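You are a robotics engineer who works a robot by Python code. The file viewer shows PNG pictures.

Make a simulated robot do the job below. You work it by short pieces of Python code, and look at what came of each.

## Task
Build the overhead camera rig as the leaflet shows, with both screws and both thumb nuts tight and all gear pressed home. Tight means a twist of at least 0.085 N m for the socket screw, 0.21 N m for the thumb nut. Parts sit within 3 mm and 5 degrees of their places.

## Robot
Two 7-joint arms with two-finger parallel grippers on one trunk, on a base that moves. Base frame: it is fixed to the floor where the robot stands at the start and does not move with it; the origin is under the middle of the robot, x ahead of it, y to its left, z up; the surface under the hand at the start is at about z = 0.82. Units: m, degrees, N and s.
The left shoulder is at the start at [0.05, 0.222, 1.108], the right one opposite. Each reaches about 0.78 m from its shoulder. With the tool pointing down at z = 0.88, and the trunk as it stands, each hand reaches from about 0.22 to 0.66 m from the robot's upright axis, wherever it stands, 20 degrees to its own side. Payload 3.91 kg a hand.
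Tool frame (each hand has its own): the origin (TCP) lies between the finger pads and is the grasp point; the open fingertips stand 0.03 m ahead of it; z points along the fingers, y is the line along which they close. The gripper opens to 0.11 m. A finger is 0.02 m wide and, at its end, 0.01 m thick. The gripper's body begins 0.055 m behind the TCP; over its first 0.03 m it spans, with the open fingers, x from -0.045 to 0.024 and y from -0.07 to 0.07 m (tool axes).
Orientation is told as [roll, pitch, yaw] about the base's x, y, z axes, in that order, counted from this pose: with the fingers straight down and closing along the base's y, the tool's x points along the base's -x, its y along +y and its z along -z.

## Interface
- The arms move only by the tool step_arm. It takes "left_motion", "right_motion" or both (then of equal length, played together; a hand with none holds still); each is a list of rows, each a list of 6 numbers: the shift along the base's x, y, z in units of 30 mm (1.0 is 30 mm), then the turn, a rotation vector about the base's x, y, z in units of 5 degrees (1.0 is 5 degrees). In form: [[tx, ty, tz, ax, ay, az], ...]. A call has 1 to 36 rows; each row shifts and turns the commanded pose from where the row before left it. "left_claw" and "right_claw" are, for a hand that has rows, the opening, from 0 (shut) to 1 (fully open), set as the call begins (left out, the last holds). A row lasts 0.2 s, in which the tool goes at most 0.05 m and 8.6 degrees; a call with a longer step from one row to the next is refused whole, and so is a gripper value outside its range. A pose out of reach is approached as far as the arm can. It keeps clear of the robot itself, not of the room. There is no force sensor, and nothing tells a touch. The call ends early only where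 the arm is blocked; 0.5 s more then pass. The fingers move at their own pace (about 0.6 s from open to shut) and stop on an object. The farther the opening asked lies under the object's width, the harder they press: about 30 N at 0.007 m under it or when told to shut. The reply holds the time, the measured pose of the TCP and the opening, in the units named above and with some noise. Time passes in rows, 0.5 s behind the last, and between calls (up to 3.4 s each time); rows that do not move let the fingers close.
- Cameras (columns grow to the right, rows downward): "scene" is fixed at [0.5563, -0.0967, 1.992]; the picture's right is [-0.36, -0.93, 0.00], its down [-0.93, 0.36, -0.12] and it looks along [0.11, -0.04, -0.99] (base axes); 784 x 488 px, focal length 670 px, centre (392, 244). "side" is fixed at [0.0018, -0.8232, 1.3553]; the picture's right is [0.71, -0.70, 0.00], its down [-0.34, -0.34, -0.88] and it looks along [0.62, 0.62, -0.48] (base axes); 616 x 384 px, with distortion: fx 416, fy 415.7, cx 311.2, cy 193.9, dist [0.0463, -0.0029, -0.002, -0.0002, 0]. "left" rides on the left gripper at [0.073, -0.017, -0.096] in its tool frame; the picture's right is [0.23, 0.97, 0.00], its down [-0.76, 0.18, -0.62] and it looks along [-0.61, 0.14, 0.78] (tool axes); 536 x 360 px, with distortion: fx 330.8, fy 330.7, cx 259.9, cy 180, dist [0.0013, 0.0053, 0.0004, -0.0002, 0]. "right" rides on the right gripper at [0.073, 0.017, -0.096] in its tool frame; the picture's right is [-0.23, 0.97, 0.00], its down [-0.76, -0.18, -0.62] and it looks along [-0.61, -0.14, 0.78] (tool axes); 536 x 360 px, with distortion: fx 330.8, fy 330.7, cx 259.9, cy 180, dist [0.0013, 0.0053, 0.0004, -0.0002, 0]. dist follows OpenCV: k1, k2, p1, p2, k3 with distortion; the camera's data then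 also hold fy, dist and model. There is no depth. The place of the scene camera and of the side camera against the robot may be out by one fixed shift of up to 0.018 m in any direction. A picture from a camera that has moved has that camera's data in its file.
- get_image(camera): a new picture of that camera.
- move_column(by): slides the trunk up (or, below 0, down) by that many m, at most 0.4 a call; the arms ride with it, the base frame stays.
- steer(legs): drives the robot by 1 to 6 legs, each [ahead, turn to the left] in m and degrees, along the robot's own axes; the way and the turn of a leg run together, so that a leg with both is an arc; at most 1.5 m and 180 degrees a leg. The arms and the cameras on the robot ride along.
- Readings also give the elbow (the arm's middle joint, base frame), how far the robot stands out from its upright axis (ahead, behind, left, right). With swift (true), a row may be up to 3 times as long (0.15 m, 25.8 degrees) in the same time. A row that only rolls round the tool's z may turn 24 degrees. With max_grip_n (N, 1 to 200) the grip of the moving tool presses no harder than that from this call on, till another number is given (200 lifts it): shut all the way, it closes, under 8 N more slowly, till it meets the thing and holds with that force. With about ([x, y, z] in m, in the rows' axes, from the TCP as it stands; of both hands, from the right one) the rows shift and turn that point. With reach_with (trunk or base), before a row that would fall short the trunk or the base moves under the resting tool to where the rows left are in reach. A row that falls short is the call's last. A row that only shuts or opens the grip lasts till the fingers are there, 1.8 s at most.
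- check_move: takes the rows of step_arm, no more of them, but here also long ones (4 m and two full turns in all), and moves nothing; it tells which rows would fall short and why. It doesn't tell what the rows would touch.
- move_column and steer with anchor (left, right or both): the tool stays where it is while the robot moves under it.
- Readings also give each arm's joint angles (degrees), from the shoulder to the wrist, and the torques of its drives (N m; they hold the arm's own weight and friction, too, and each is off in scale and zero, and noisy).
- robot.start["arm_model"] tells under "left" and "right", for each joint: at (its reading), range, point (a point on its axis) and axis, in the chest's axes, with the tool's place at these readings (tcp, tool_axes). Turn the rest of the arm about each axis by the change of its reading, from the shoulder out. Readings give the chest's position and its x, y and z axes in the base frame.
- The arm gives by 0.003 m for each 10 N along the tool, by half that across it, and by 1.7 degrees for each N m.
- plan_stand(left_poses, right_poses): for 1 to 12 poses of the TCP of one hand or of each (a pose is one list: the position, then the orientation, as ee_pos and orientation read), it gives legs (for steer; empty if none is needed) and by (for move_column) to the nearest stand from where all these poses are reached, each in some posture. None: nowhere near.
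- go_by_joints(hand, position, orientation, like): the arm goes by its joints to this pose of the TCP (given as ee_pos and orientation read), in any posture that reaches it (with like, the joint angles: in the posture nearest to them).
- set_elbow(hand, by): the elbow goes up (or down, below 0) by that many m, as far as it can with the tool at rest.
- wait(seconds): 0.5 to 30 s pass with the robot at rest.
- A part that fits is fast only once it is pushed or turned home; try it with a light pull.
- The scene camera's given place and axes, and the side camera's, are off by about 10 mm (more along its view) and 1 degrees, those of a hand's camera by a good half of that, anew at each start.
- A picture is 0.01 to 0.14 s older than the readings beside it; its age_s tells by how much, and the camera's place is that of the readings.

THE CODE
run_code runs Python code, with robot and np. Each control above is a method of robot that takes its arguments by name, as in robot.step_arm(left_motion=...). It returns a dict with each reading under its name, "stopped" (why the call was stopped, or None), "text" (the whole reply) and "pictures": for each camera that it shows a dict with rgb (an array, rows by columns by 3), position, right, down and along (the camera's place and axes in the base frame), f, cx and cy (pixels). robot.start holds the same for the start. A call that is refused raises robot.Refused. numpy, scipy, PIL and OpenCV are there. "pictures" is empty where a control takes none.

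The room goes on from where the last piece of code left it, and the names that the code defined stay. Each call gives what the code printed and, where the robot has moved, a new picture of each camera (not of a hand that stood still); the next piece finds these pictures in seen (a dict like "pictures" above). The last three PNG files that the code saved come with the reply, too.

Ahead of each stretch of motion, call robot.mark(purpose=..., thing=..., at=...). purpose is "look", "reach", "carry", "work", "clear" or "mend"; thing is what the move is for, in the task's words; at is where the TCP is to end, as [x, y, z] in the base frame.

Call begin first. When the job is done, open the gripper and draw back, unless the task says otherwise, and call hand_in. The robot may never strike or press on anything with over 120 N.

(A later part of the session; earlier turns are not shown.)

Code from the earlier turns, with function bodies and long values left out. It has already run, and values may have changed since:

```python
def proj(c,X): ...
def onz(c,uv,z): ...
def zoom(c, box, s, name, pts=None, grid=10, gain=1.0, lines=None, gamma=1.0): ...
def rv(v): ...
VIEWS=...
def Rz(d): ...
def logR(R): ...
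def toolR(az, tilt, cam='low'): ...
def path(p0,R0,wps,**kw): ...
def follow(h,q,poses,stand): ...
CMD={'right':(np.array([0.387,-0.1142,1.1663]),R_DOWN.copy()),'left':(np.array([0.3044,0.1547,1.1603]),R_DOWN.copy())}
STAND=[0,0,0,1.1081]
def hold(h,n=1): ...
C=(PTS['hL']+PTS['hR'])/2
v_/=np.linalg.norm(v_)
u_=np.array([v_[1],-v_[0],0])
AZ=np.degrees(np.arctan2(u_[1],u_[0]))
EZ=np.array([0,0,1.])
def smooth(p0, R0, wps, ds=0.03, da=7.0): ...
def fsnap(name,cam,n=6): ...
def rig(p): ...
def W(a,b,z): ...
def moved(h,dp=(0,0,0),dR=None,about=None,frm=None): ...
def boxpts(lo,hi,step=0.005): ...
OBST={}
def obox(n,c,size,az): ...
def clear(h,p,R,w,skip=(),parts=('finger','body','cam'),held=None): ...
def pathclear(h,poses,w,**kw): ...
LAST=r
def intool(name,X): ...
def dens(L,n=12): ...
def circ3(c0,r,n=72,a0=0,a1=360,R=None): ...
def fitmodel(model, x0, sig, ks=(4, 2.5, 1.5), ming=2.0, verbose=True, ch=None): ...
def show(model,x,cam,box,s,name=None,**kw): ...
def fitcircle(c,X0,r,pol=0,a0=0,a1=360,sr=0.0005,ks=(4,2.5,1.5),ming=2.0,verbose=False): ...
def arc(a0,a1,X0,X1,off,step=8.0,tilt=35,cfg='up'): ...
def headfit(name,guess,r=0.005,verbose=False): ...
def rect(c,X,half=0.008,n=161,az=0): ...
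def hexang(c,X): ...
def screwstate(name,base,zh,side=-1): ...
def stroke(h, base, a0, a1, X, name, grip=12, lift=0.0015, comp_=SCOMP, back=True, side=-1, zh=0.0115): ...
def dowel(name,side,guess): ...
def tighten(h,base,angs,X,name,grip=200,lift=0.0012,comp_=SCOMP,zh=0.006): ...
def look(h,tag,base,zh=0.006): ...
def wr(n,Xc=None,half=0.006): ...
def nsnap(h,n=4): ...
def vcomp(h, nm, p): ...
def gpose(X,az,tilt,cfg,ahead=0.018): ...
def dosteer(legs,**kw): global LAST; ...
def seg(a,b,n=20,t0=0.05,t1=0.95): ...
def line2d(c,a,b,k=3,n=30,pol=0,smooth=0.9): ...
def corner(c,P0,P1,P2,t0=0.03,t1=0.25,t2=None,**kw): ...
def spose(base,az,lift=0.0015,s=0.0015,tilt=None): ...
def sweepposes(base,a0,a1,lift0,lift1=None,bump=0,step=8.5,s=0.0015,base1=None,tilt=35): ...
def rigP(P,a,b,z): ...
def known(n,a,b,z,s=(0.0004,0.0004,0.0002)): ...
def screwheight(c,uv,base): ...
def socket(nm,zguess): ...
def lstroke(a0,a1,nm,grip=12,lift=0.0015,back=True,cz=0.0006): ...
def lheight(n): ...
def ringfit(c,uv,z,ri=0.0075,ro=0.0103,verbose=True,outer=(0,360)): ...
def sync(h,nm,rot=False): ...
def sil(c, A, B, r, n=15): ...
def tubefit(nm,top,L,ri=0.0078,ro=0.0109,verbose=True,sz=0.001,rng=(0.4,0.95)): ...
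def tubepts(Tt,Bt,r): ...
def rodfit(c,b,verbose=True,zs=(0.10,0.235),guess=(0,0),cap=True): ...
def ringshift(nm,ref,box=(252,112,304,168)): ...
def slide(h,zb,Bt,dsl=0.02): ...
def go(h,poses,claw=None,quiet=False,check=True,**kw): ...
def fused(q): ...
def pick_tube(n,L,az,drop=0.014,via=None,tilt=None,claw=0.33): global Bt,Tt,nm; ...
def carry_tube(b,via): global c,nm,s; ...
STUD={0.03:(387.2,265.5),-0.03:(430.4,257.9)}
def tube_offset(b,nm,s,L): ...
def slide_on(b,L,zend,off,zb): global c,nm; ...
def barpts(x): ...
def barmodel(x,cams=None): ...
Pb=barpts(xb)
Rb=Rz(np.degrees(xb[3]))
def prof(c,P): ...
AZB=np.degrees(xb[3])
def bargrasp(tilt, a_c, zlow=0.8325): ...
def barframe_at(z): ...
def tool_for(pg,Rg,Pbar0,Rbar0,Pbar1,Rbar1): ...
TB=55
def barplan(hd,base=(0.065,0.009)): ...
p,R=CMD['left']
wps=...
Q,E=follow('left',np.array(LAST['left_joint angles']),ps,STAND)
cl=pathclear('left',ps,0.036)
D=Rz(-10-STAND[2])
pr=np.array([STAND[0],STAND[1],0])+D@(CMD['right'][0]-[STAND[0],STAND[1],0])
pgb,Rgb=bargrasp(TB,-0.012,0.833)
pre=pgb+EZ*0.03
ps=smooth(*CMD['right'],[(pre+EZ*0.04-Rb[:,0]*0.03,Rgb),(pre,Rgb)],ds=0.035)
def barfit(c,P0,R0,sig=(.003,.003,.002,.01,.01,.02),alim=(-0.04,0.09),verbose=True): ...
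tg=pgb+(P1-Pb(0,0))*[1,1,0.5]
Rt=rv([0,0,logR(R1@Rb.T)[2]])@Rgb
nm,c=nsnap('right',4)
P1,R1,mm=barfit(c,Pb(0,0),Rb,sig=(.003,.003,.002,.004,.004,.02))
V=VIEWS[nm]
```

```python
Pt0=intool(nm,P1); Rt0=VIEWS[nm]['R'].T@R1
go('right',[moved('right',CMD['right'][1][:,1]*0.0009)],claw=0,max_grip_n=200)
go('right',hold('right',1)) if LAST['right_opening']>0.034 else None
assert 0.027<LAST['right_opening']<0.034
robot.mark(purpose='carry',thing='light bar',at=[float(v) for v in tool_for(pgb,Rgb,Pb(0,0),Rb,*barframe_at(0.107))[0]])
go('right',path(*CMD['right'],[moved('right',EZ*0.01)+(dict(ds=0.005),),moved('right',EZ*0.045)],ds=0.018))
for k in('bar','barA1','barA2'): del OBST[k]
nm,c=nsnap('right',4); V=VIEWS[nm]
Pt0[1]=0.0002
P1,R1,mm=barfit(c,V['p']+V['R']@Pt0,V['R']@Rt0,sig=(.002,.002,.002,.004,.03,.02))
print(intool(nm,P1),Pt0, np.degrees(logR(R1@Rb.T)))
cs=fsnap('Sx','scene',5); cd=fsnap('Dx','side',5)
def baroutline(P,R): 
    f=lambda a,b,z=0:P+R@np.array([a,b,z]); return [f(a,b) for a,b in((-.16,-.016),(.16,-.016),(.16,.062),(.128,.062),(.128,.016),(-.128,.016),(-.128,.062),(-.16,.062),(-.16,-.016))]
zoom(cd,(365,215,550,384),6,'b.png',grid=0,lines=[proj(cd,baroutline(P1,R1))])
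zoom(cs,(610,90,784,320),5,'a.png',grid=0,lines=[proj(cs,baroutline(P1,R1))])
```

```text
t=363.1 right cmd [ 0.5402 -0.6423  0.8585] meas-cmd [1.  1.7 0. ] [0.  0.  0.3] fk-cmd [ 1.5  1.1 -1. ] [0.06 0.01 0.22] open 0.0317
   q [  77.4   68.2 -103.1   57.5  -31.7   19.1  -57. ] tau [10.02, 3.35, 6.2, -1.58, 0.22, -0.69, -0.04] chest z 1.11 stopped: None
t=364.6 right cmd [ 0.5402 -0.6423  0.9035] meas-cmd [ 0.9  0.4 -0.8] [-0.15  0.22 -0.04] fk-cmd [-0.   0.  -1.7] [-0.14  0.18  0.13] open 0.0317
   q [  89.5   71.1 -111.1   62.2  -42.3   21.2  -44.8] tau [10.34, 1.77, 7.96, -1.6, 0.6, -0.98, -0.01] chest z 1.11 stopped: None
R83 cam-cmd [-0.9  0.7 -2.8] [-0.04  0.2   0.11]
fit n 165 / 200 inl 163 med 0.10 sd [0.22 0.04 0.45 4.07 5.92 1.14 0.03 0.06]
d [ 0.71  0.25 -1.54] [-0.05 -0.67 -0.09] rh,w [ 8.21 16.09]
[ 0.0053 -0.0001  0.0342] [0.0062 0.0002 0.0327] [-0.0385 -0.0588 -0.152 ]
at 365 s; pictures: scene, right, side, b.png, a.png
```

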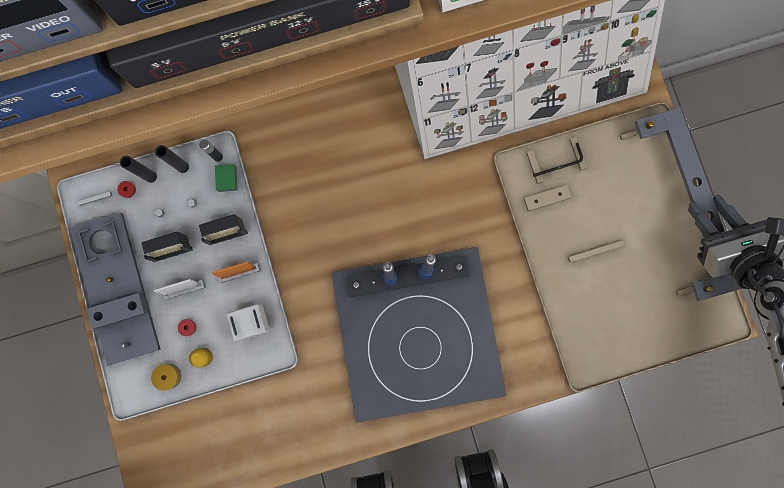

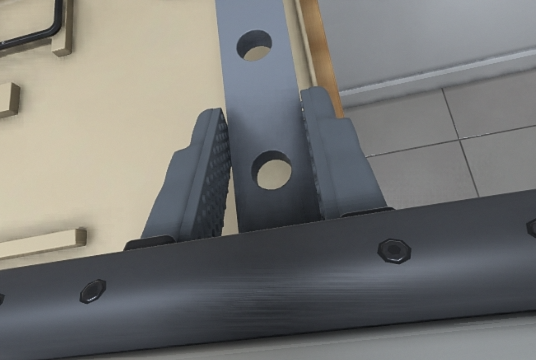

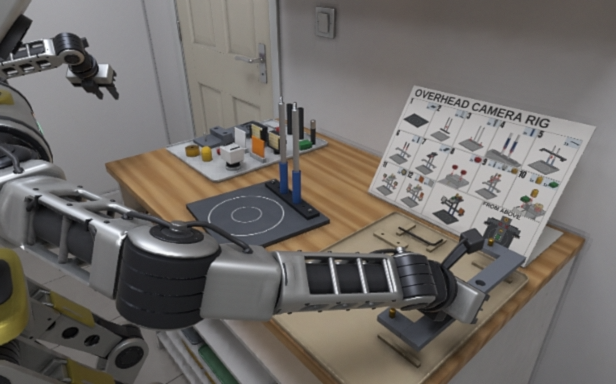

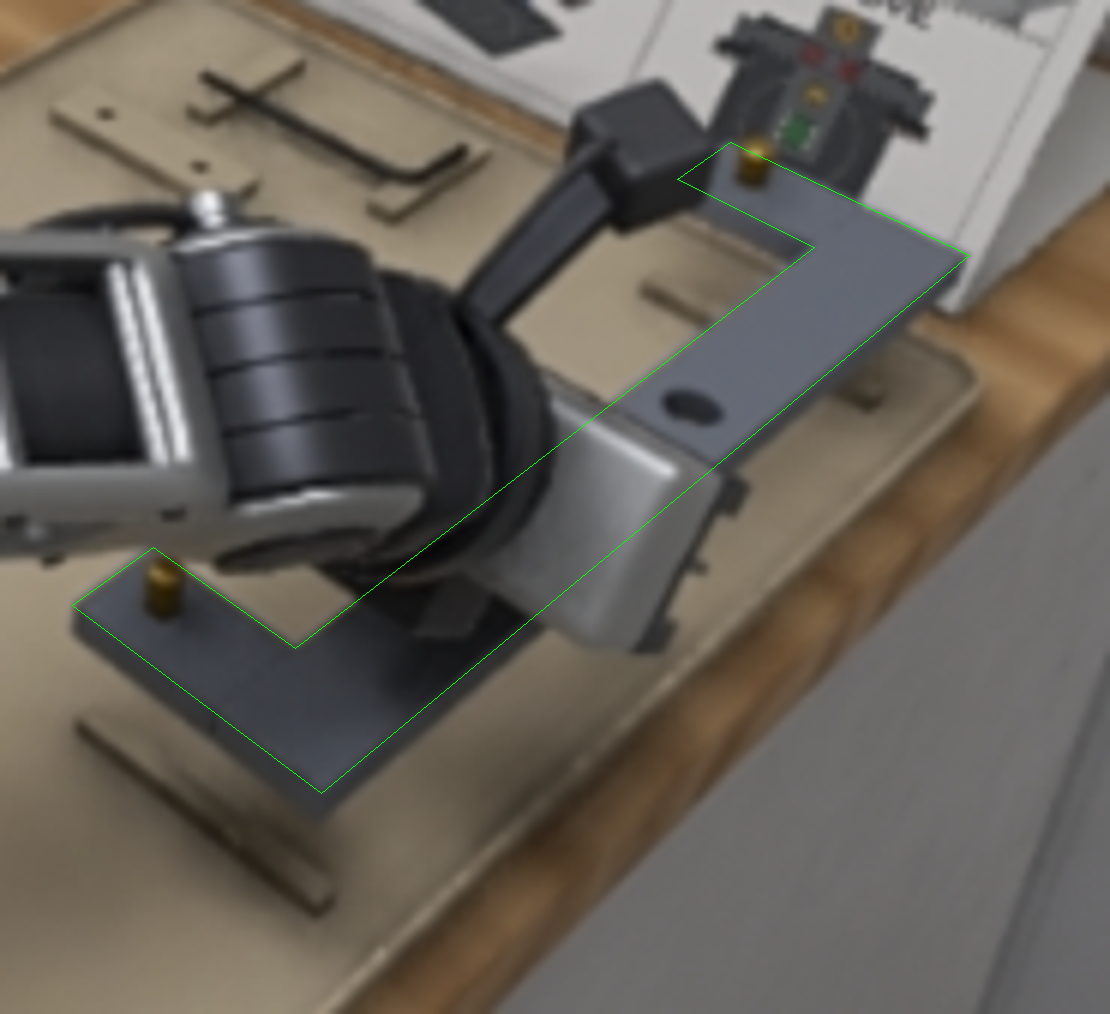

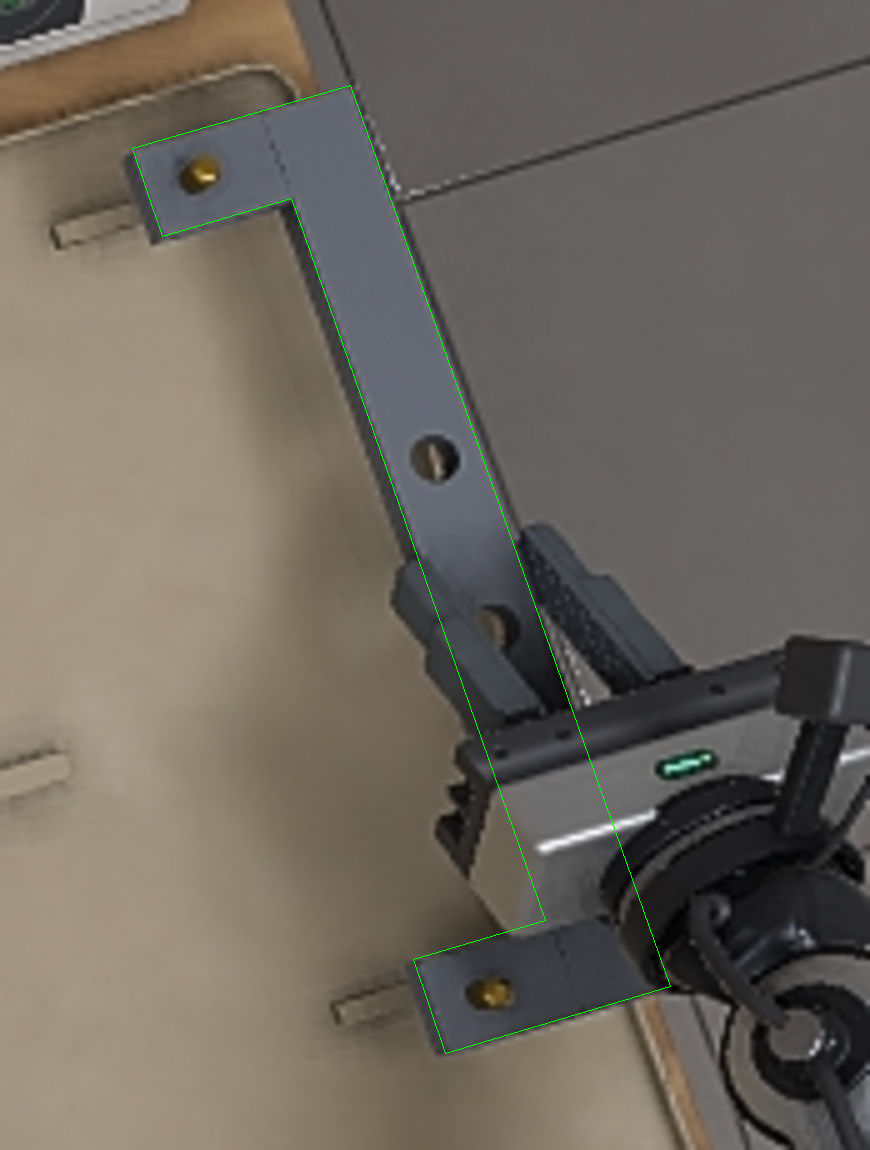

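```python
PtB=intool(nm,P1); RtB=V['R'].T@R1
barloc=np.vstack([boxpts([-.16,-.016,-.012],[.16,.016,0],0.006),boxpts([.128,.016,-.012],[.16,.062,0.012],0.006),boxpts([-.16,.016,-.012],[-.128,.062,0.012],0.006)])
heldB=PtB+barloc@RtB.T
def toolbar(z,da=0,db=0,dyaw=0):
    Rw=Rz(AZ+90+dyaw); R=Rw@RtB.T; return W(da,db,z)-R@PtB,R
sync('right',nm,rot=True)
p,R=CMD['right']; hov,Rh=toolbar(0.263+0.012+0.012)
m1=p+(hov-p)*[0.3,0.3,0.62]; m2=p+(hov-p)*[0.7,0.65,1.0]+EZ*0.012
ps=smooth(p,R,[(m1,Rz(27)@R),(m2,Rz(60)@R),(hov+EZ*0.008-v_*0.03,Rh),(hov,Rh)],ds=0.028,da=5.5)
print(len(ps),[clear('right',pp,RR,0.032,held=heldB,skip=('table',))[0] for pp,RR in ps])
Q,E=follow('right',np.array(LAST['right_joint angles']),ps,STAND); print(E.max(),np.round(Q[-1]))
cl=pathclear('right',ps,0.032,held=heldB); print(cl); assert cl[0][0]>0.009
go('right',ps)
nm,c=nsnap('right',5); V=VIEWS[nm]
cs=fsnap('Sx','scene',6); cd=fsnap('Dx','side',6)
P1,R1,mm=barfit(c,V['p']+V['R']@PtB,V['R']@RtB,sig=(.001,.001,.001,.004,.01,.01))
print(rig(P1),np.degrees(logR(R1@Rz(AZ+90).T)))
zoom(c,(130,0,430,240),4.5,'a.png',grid=0,pts=proj(c,[W(0,b,z) for b in(.03,-.03) for z in(.263,)]))
zoom(cs,(260,200,560,340),5,'b.png',grid=0,lines=[proj(cs,baroutline(P1,R1))],pts=list(STUD.values()))
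zoom(cd,(200,40,400,180),6,'c.png',grid=0,lines=[proj(cd,baroutline(P1,R1))])
```

```text
21 [0.0827, 0.0882, 0.0939, 0.1001, 0.1065, 0.1132, 0.1202, 0.1281, 0.1377, 0.1373, 0.1065, 0.0771, 0.0514, 0.0325, 0.0251, 0.024, 0.0235, 0.0226, 0.0214, 0.0197, 0.0121]
8.69775941043644e-05 [ 99.  24. -77.  49. -47.  80. -60.]
((0.0121, 'held', 'rodL'), 20)
t=369.2 right cmd [ 0.6295 -0.1694  1.1337] meas-cmd [-1.1  0.4  0.9] [ 0.13 -0.1   0.17] fk-cmd [-0.1  0.2  1.2] [ 0.19 -0.16  0.18] open 0.0317
   q [106.8  24.4 -96.3  48.7 -29.4  75.9 -66.2] tau [15.61, 0.92, 6.78, -1.09, 1.18, -0.64, 0.01] chest z 1.1086 stopped: None
R84 cam-cmd [ 0.1 -0.   1.4] [ 0.19 -0.09  0.1 ]
fit n 166 / 200 inl 151 med 0.17 sd [0.04 0.2  0.37 4.21 9.53 1.16 0.04 0.06]
d [-0.02 -0.12  0.34] [-0.1   0.23  0.05] rh,w [ 8.24 16.01]
[ -0.45   0.04 288.57] [0.0701 0.108  0.2036]
at 369 s; pictures: scene, right, side, a.png, b.png, c.png
```

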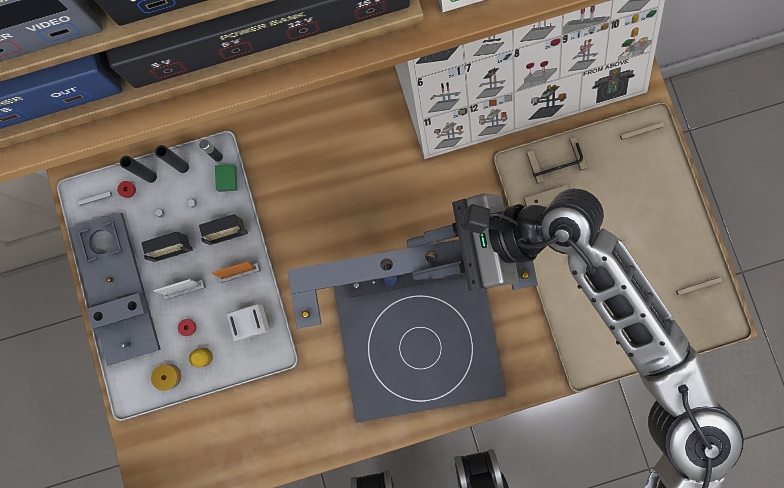

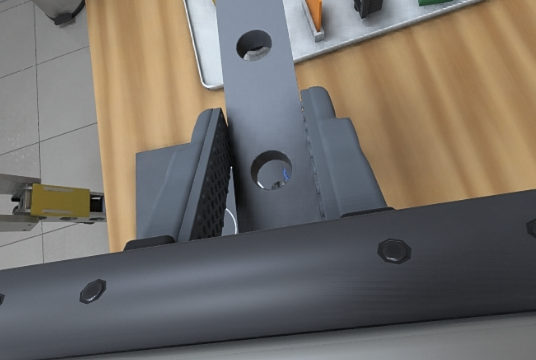

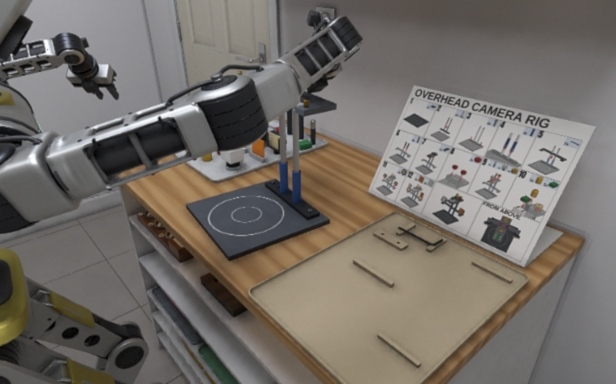

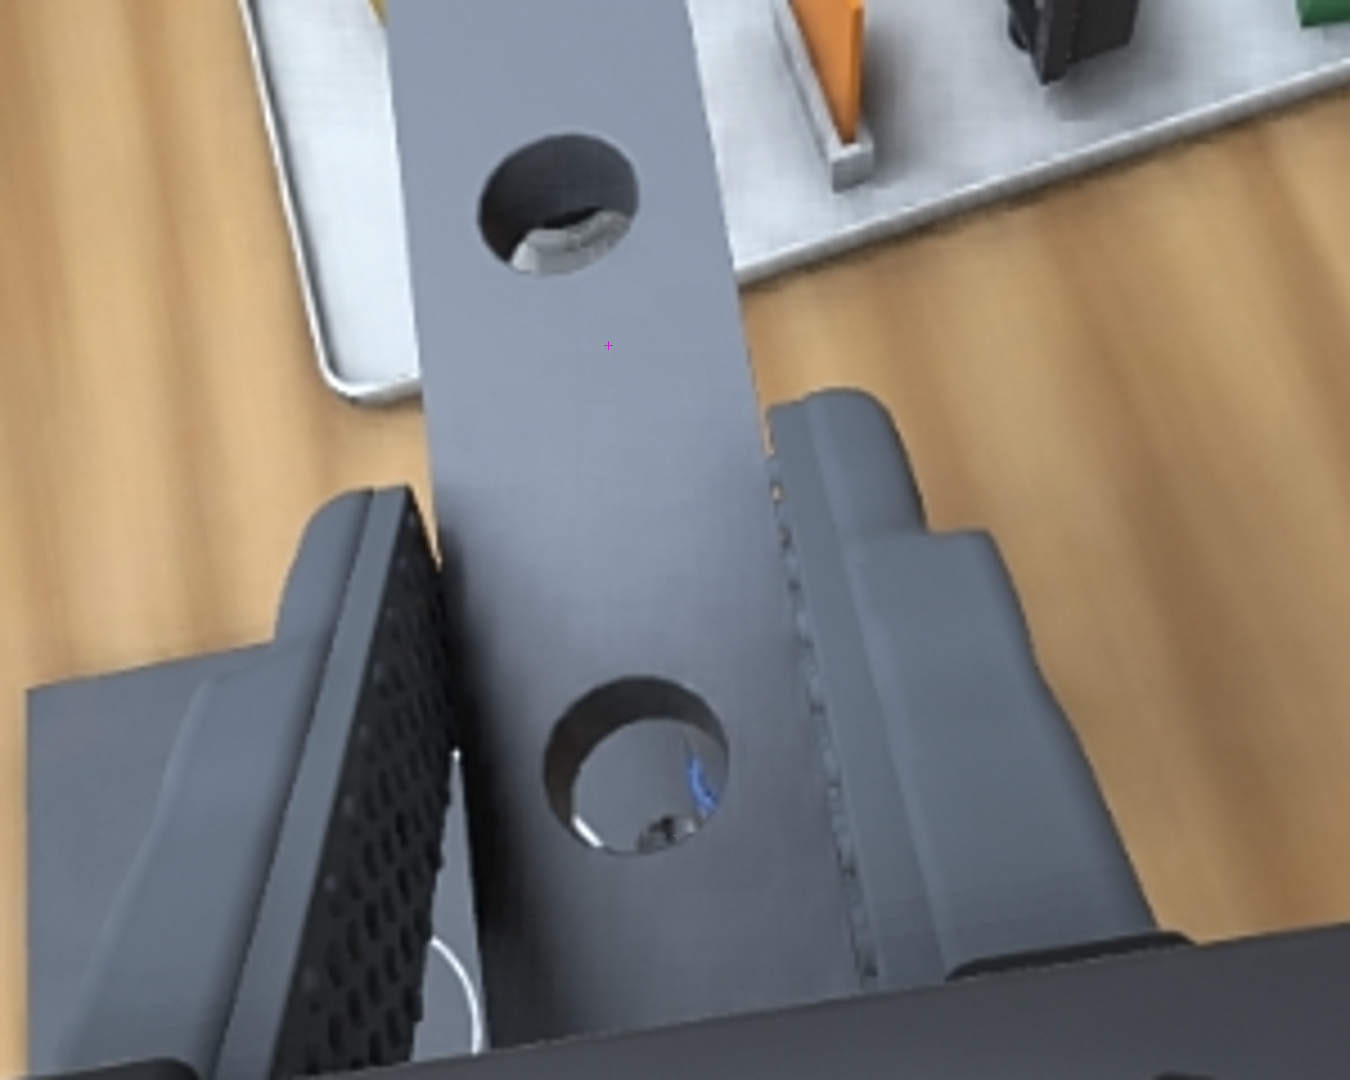

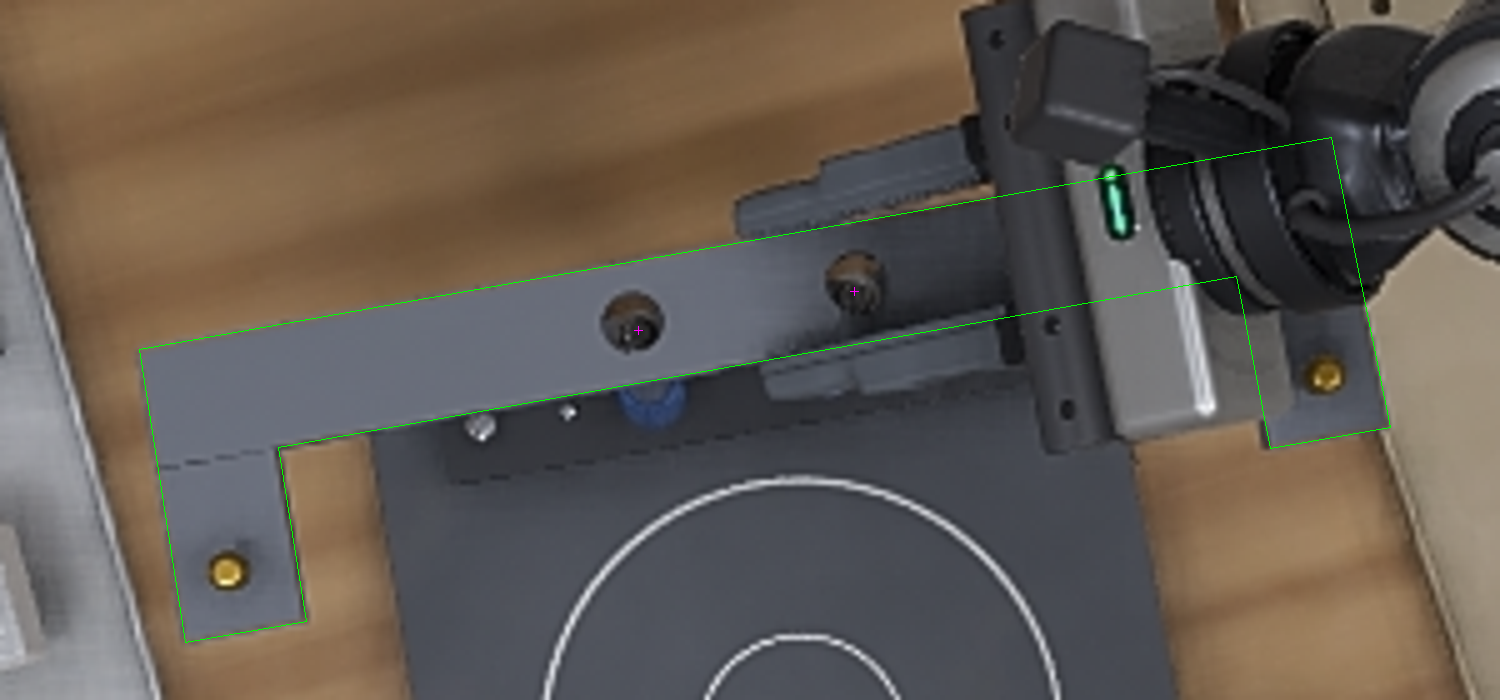

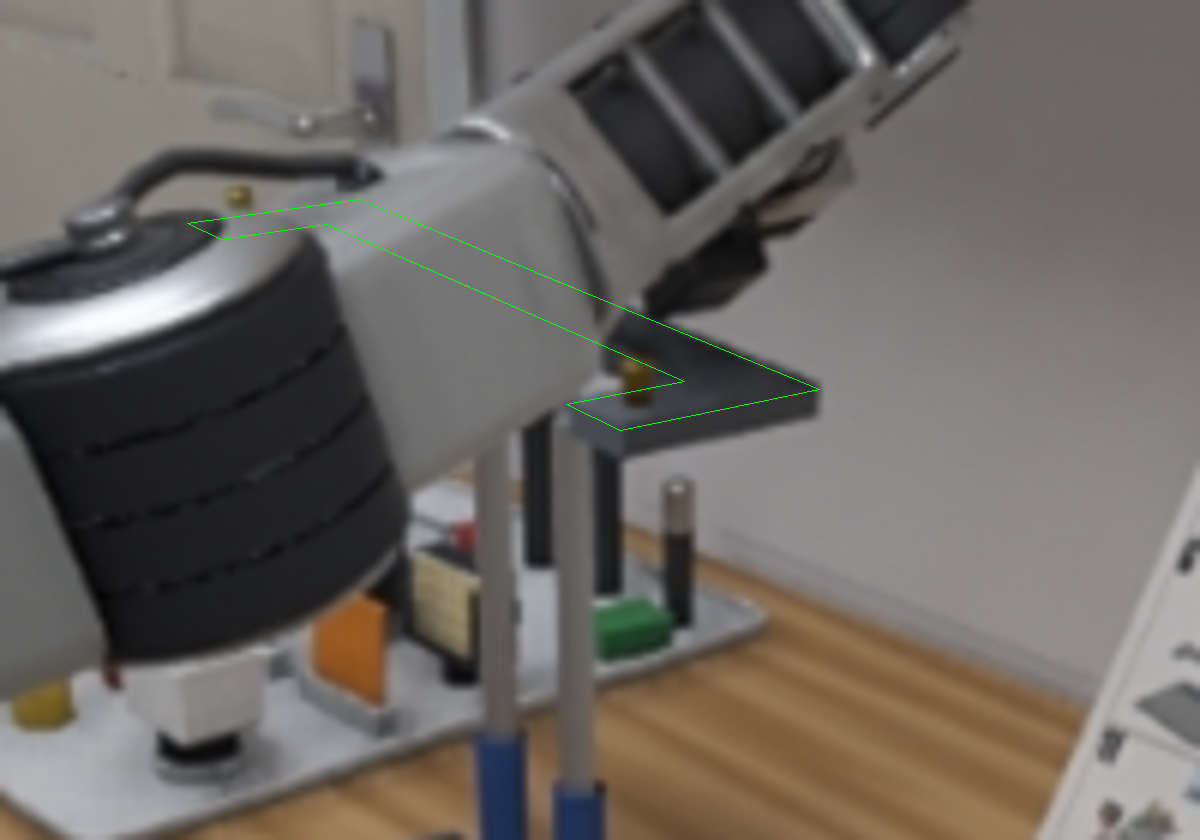

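```python
go('right',path(*CMD['right'],[moved('right',-EZ*(0.2886-0.264),Rz(-0.15),about=P1)],ds=0.008))
nm,c=nsnap('right',6); V=VIEWS[nm]
cs=fsnap('Sx','scene',8)
P1,R1,mm=barfit(c,V['p']+V['R']@PtB,V['R']@RtB,sig=(.001,.001,.001,.004,.01,.01))
print(rig(P1),np.degrees(logR(R1@Rz(AZ+90).T)))
hc=[P1+R1@[a,0,0] for a in(.03,-.03)]
zoom(c,(215,10,315,210),7,'a.png',grid=0,pts=proj(c,[h_-EZ*(rig(h_)[2]/1000-0.263) for h_ in hc]),lines=[proj(c,circ3(h_-EZ*(rig(h_)[2]/1000-0.247),0.007,40,0,359)) for h_ in hc],gamma=0.8)
zoom(cs,(370,240,450,280),18,'b.png',grid=5,pts=list(STUD.values()),gamma=0.8)
for b in(.03,-.03):
    X,r_,m_,x_=fitcircle(cs,W(0,b,.264),0.0082,ks=(2,1.5),sr=0.0002); print(rig(X),r_,rig(onz(cs,STUD[b],C[2]+.263)))
```

```text
t=370.5 right cmd [ 0.6294 -0.1693  1.1091] meas-cmd [-0.8 -0.3  1.8] [ 0.13 -0.1   0.32] fk-cmd [-0.1 -0.3 -0. ] [ 0.08 -0.15  0.25] open 0.0317
   q [104.4  26.  -96.4  51.9 -30.3  73.1 -67.3] tau [16.38, 0.57, 6.56, -0.98, 1.11, -0.63, 0.02] chest z 1.1086 stopped: None
R85 cam-cmd [0.4 0.5 0.5] [ 0.14 -0.14  0.25]
fit n 162 / 200 inl 152 med 0.14 sd [0.03 0.25 0.5  6.42 8.38 1.22 0.04 0.06]
d [-0.01 -0.2   0.53] [-0.2   0.05  0.03] rh,w [ 8.2 16. ]
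[ -0.24  -0.23 263.78] [-0.0847 -0.0803  0.1577]
[ -0.11  29.53 264.  ] 0.008021745828127282 [ -0.3  29.6 263. ]
[  0.26 -30.23 264.  ] 0.008211318642725726 [ -0.23 -29.9  263.  ]
at 370 s; pictures: scene, right, side, a.png, b.png
```

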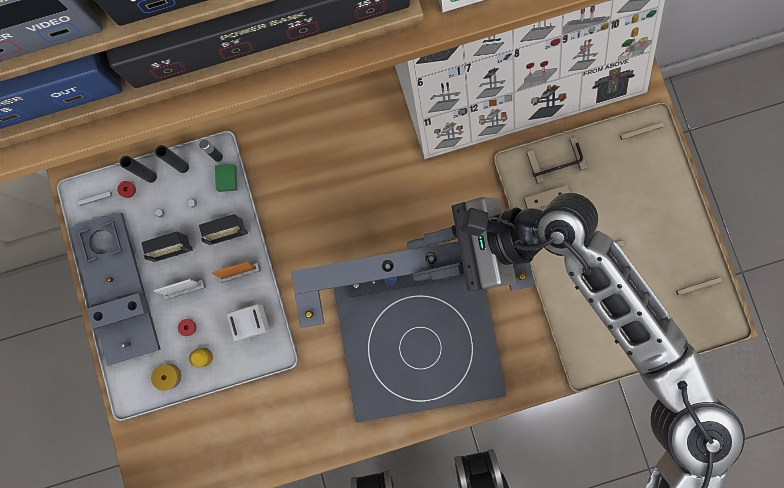

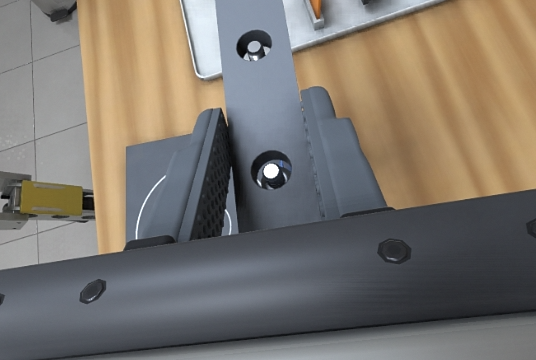

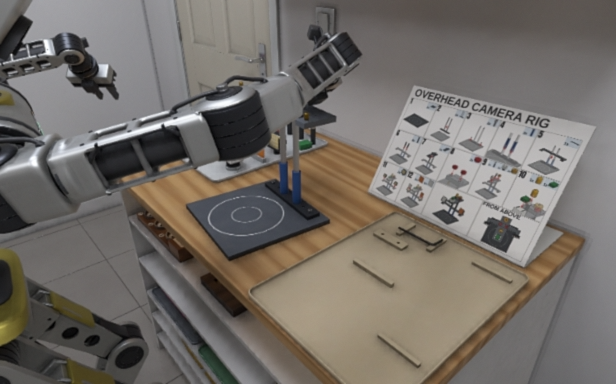

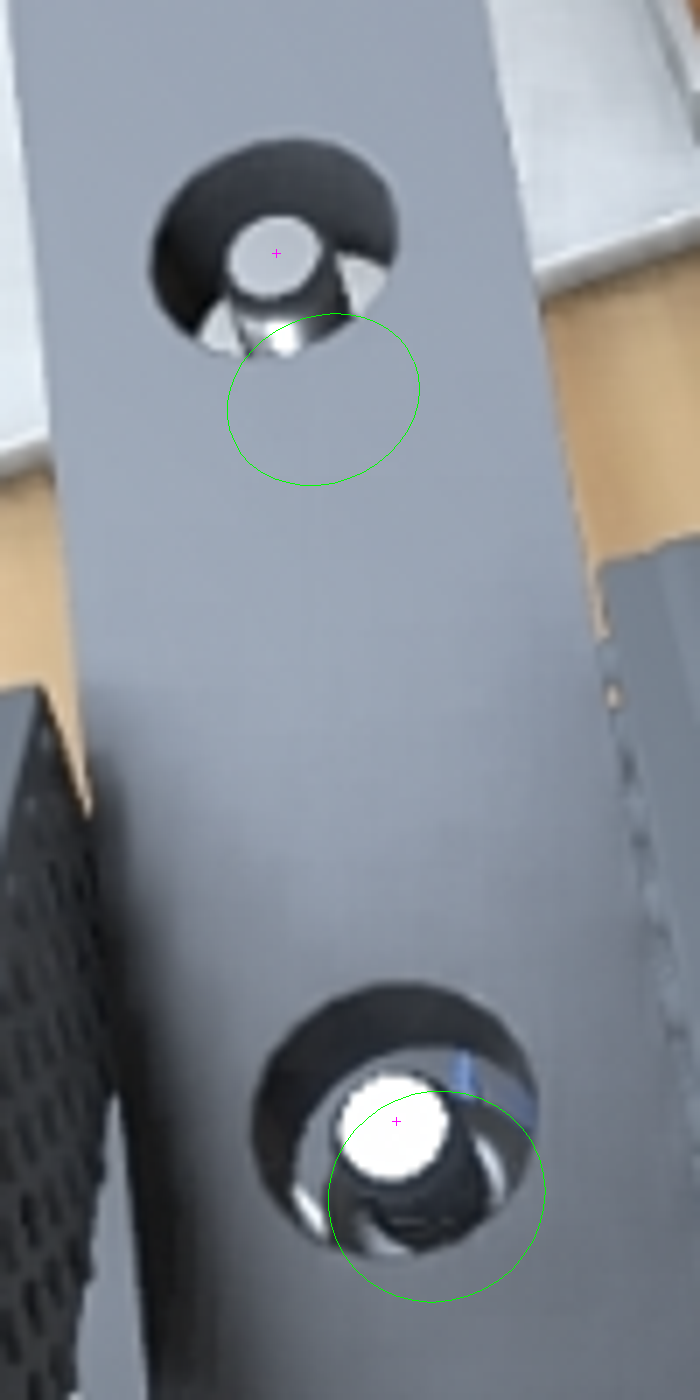

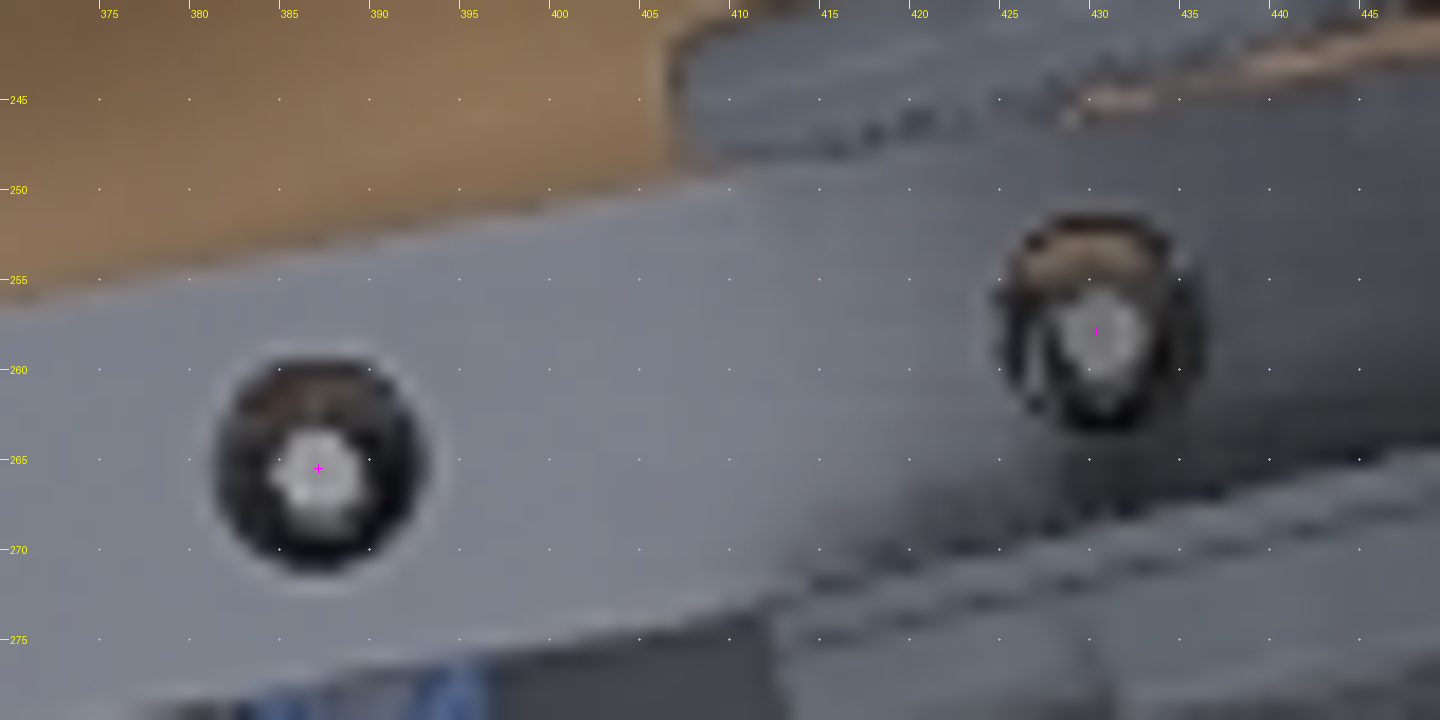

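```python
R85=nm
go('right',path(*CMD['right'],[moved('right',-u_*0.0002-EZ*0.003),moved('right',-u_*0.0002-EZ*0.021)],ds=0.0035))
nm,c=nsnap('right',4); V=VIEWS[nm]
P1,R1,mm=barfit(c,V['p']+V['R']@PtB,V['R']@RtB,sig=(.002,.002,.002,.004,.02,.01))
print(rig(P1),np.degrees(logR(R1@Rz(AZ+90).T)))
zoom(c,(215,0,315,210),6,'a.png',grid=0,gamma=0.8)
assert abs(rig(P1)[2]-243)<2.5 and np.abs(mm[1][:3]).max()<0.0012
zc=rig(P1)[2]/1000
go('right',path(*CMD['right'],[moved('right',-EZ*(zc-0.175))],ds=0.014))
nm,c=nsnap('right',4); V=VIEWS[nm]
P1,R1,mm=barfit(c,V['p']+V['R']@PtB,V['R']@RtB,sig=(.002,.002,.002,.004,.02,.01))
print(rig(P1),np.degrees(logR(R1@Rz(AZ+90).T)))
```

```text
t=372.2 right cmd [ 0.6292 -0.1693  1.0881] meas-cmd [0.6 2.3 1.3] [ 0.14 -0.05  0.41] fk-cmd [ 0.9 -0.6  0.2] [ 0.13 -0.09  0.16] open 0.0317
   q [102.3  26.8 -96.4  53.5 -30.9  71.2 -68.4] tau [15.65, 0.64, 6.36, -1.25, 1.1, -0.64, -0.04] chest z 1.1086 stopped: None
R86 cam-cmd [0.5 0.9 1.1] [ 0.14 -0.1   0.27]
fit n 146 / 200 inl 124 med 0.16 sd [ 0.04  0.19  0.33  4.03 13.28  1.15  0.05  0.06]
d [ 0.02 -0.54  0.72] [-0.06 -0.57  0.14] rh,w [ 8.21 15.99]
[  0.27   0.51 243.07] [ 0.0749 -0.6492  0.2684]
t=373.6 right cmd [ 0.6292 -0.1693  1.0201] meas-cmd [ 0.4 -0.4  1.5] [ 0.23 -0.12  0.12] fk-cmd [ 0.7 -0.8 -0.6] [ 0.13 -0.06  0.19] open 0.0317
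   q [ 96.   28.4 -98.2  56.9 -31.   65.4 -73.6] tau [15.91, 0.81, 7.77, -0.75, 1.06, -0.61, -0.08] chest z 1.1086 stopped: None
R87 cam-cmd [ 1.4 -0.5 -0.1] [ 0.26 -0.08  0.23]
fit n 116 / 200 inl 104 med 0.21 sd [ 0.05  0.29  0.52  8.59 19.16  1.55  0.07  0.09]
d [-0.11 -0.01  0.12] [-0.21 -2.47 -0.06] rh,w [ 8.39 16.11]
[  0.54  -0.37 173.88] [-0.009  -2.5562 -0.0235]
at 374 s; pictures: scene, right, side, a.png
```

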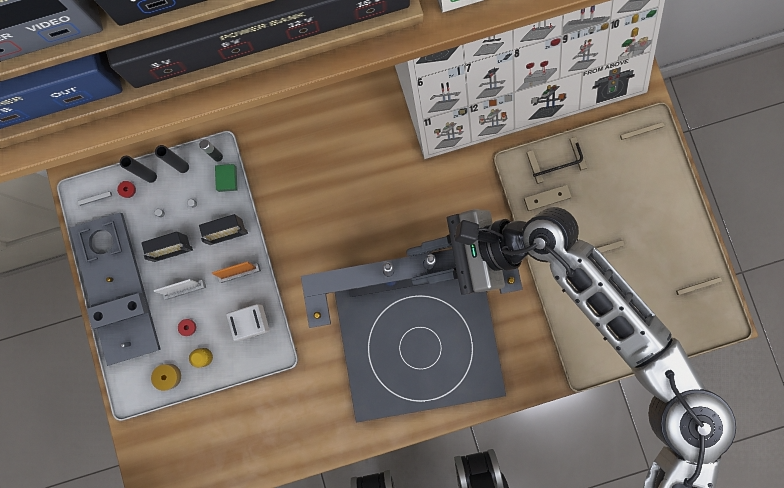

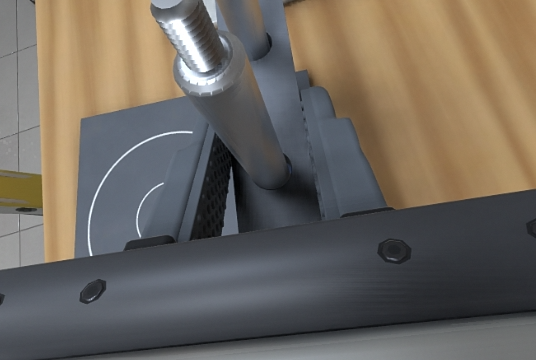

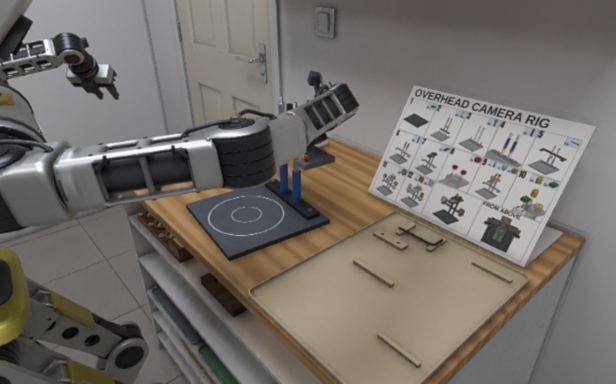

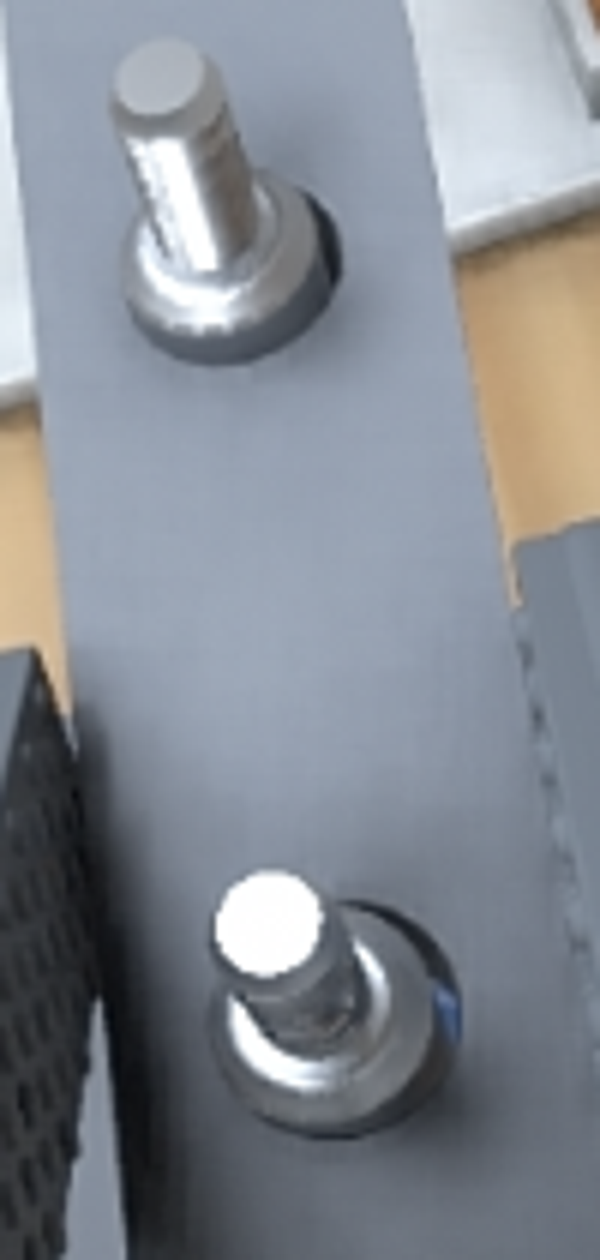

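```python
R87=nm; c87=c
zoom(c,(130,0,270,130),9,'a.png',grid=10,pts=proj(c,[W(0,-.03,z) for z in np.arange(0.247,0.264,0.002)]))
zc=(V['p']+V['R']@PtB)[2]-C[2]; print(zc)
go('right',path(*CMD['right'],[moved('right',-EZ*(zc-0.118)),moved('right',-EZ*(zc-0.1068))+(dict(ds=0.004),)],ds=0.014))
nm,c=nsnap('right',4); V=VIEWS[nm]; P1=V['p']+V['R']@PtB; R1=V['R']@RtB; print(rig(P1))
cs=fsnap('Sx','scene',6); cd=fsnap('Dx','side',6)
zoom(cd,(230,110,370,230),8,'b.png',grid=0,lines=[proj(cd,baroutline(W(0,0,0.107),Rz(AZ+90)))])
```

```text
0.1737618906250471
t=375.4 right cmd [ 0.6292 -0.1693  0.9531] meas-cmd [-0.2  0.5  1.6] [ 0.03 -0.08  0.22] fk-cmd [ 0.4 -0.7  0.5] [ 0.18 -0.04  0.24] open 0.0317
   q [ 88.6  28.1 -97.6  56.2 -32.3  61.9 -79. ] tau [15.64, 0.59, 7.0, -0.73, 1.14, -0.48, -0.03] chest z 1.1086 stopped: None
R88 cam-cmd [-0.1  0.6  1.1] [ 0.2  -0.18  0.19]
[ -0.28   0.16 107.52]
at 375 s; pictures: scene, right, side, a.png, b.png
```

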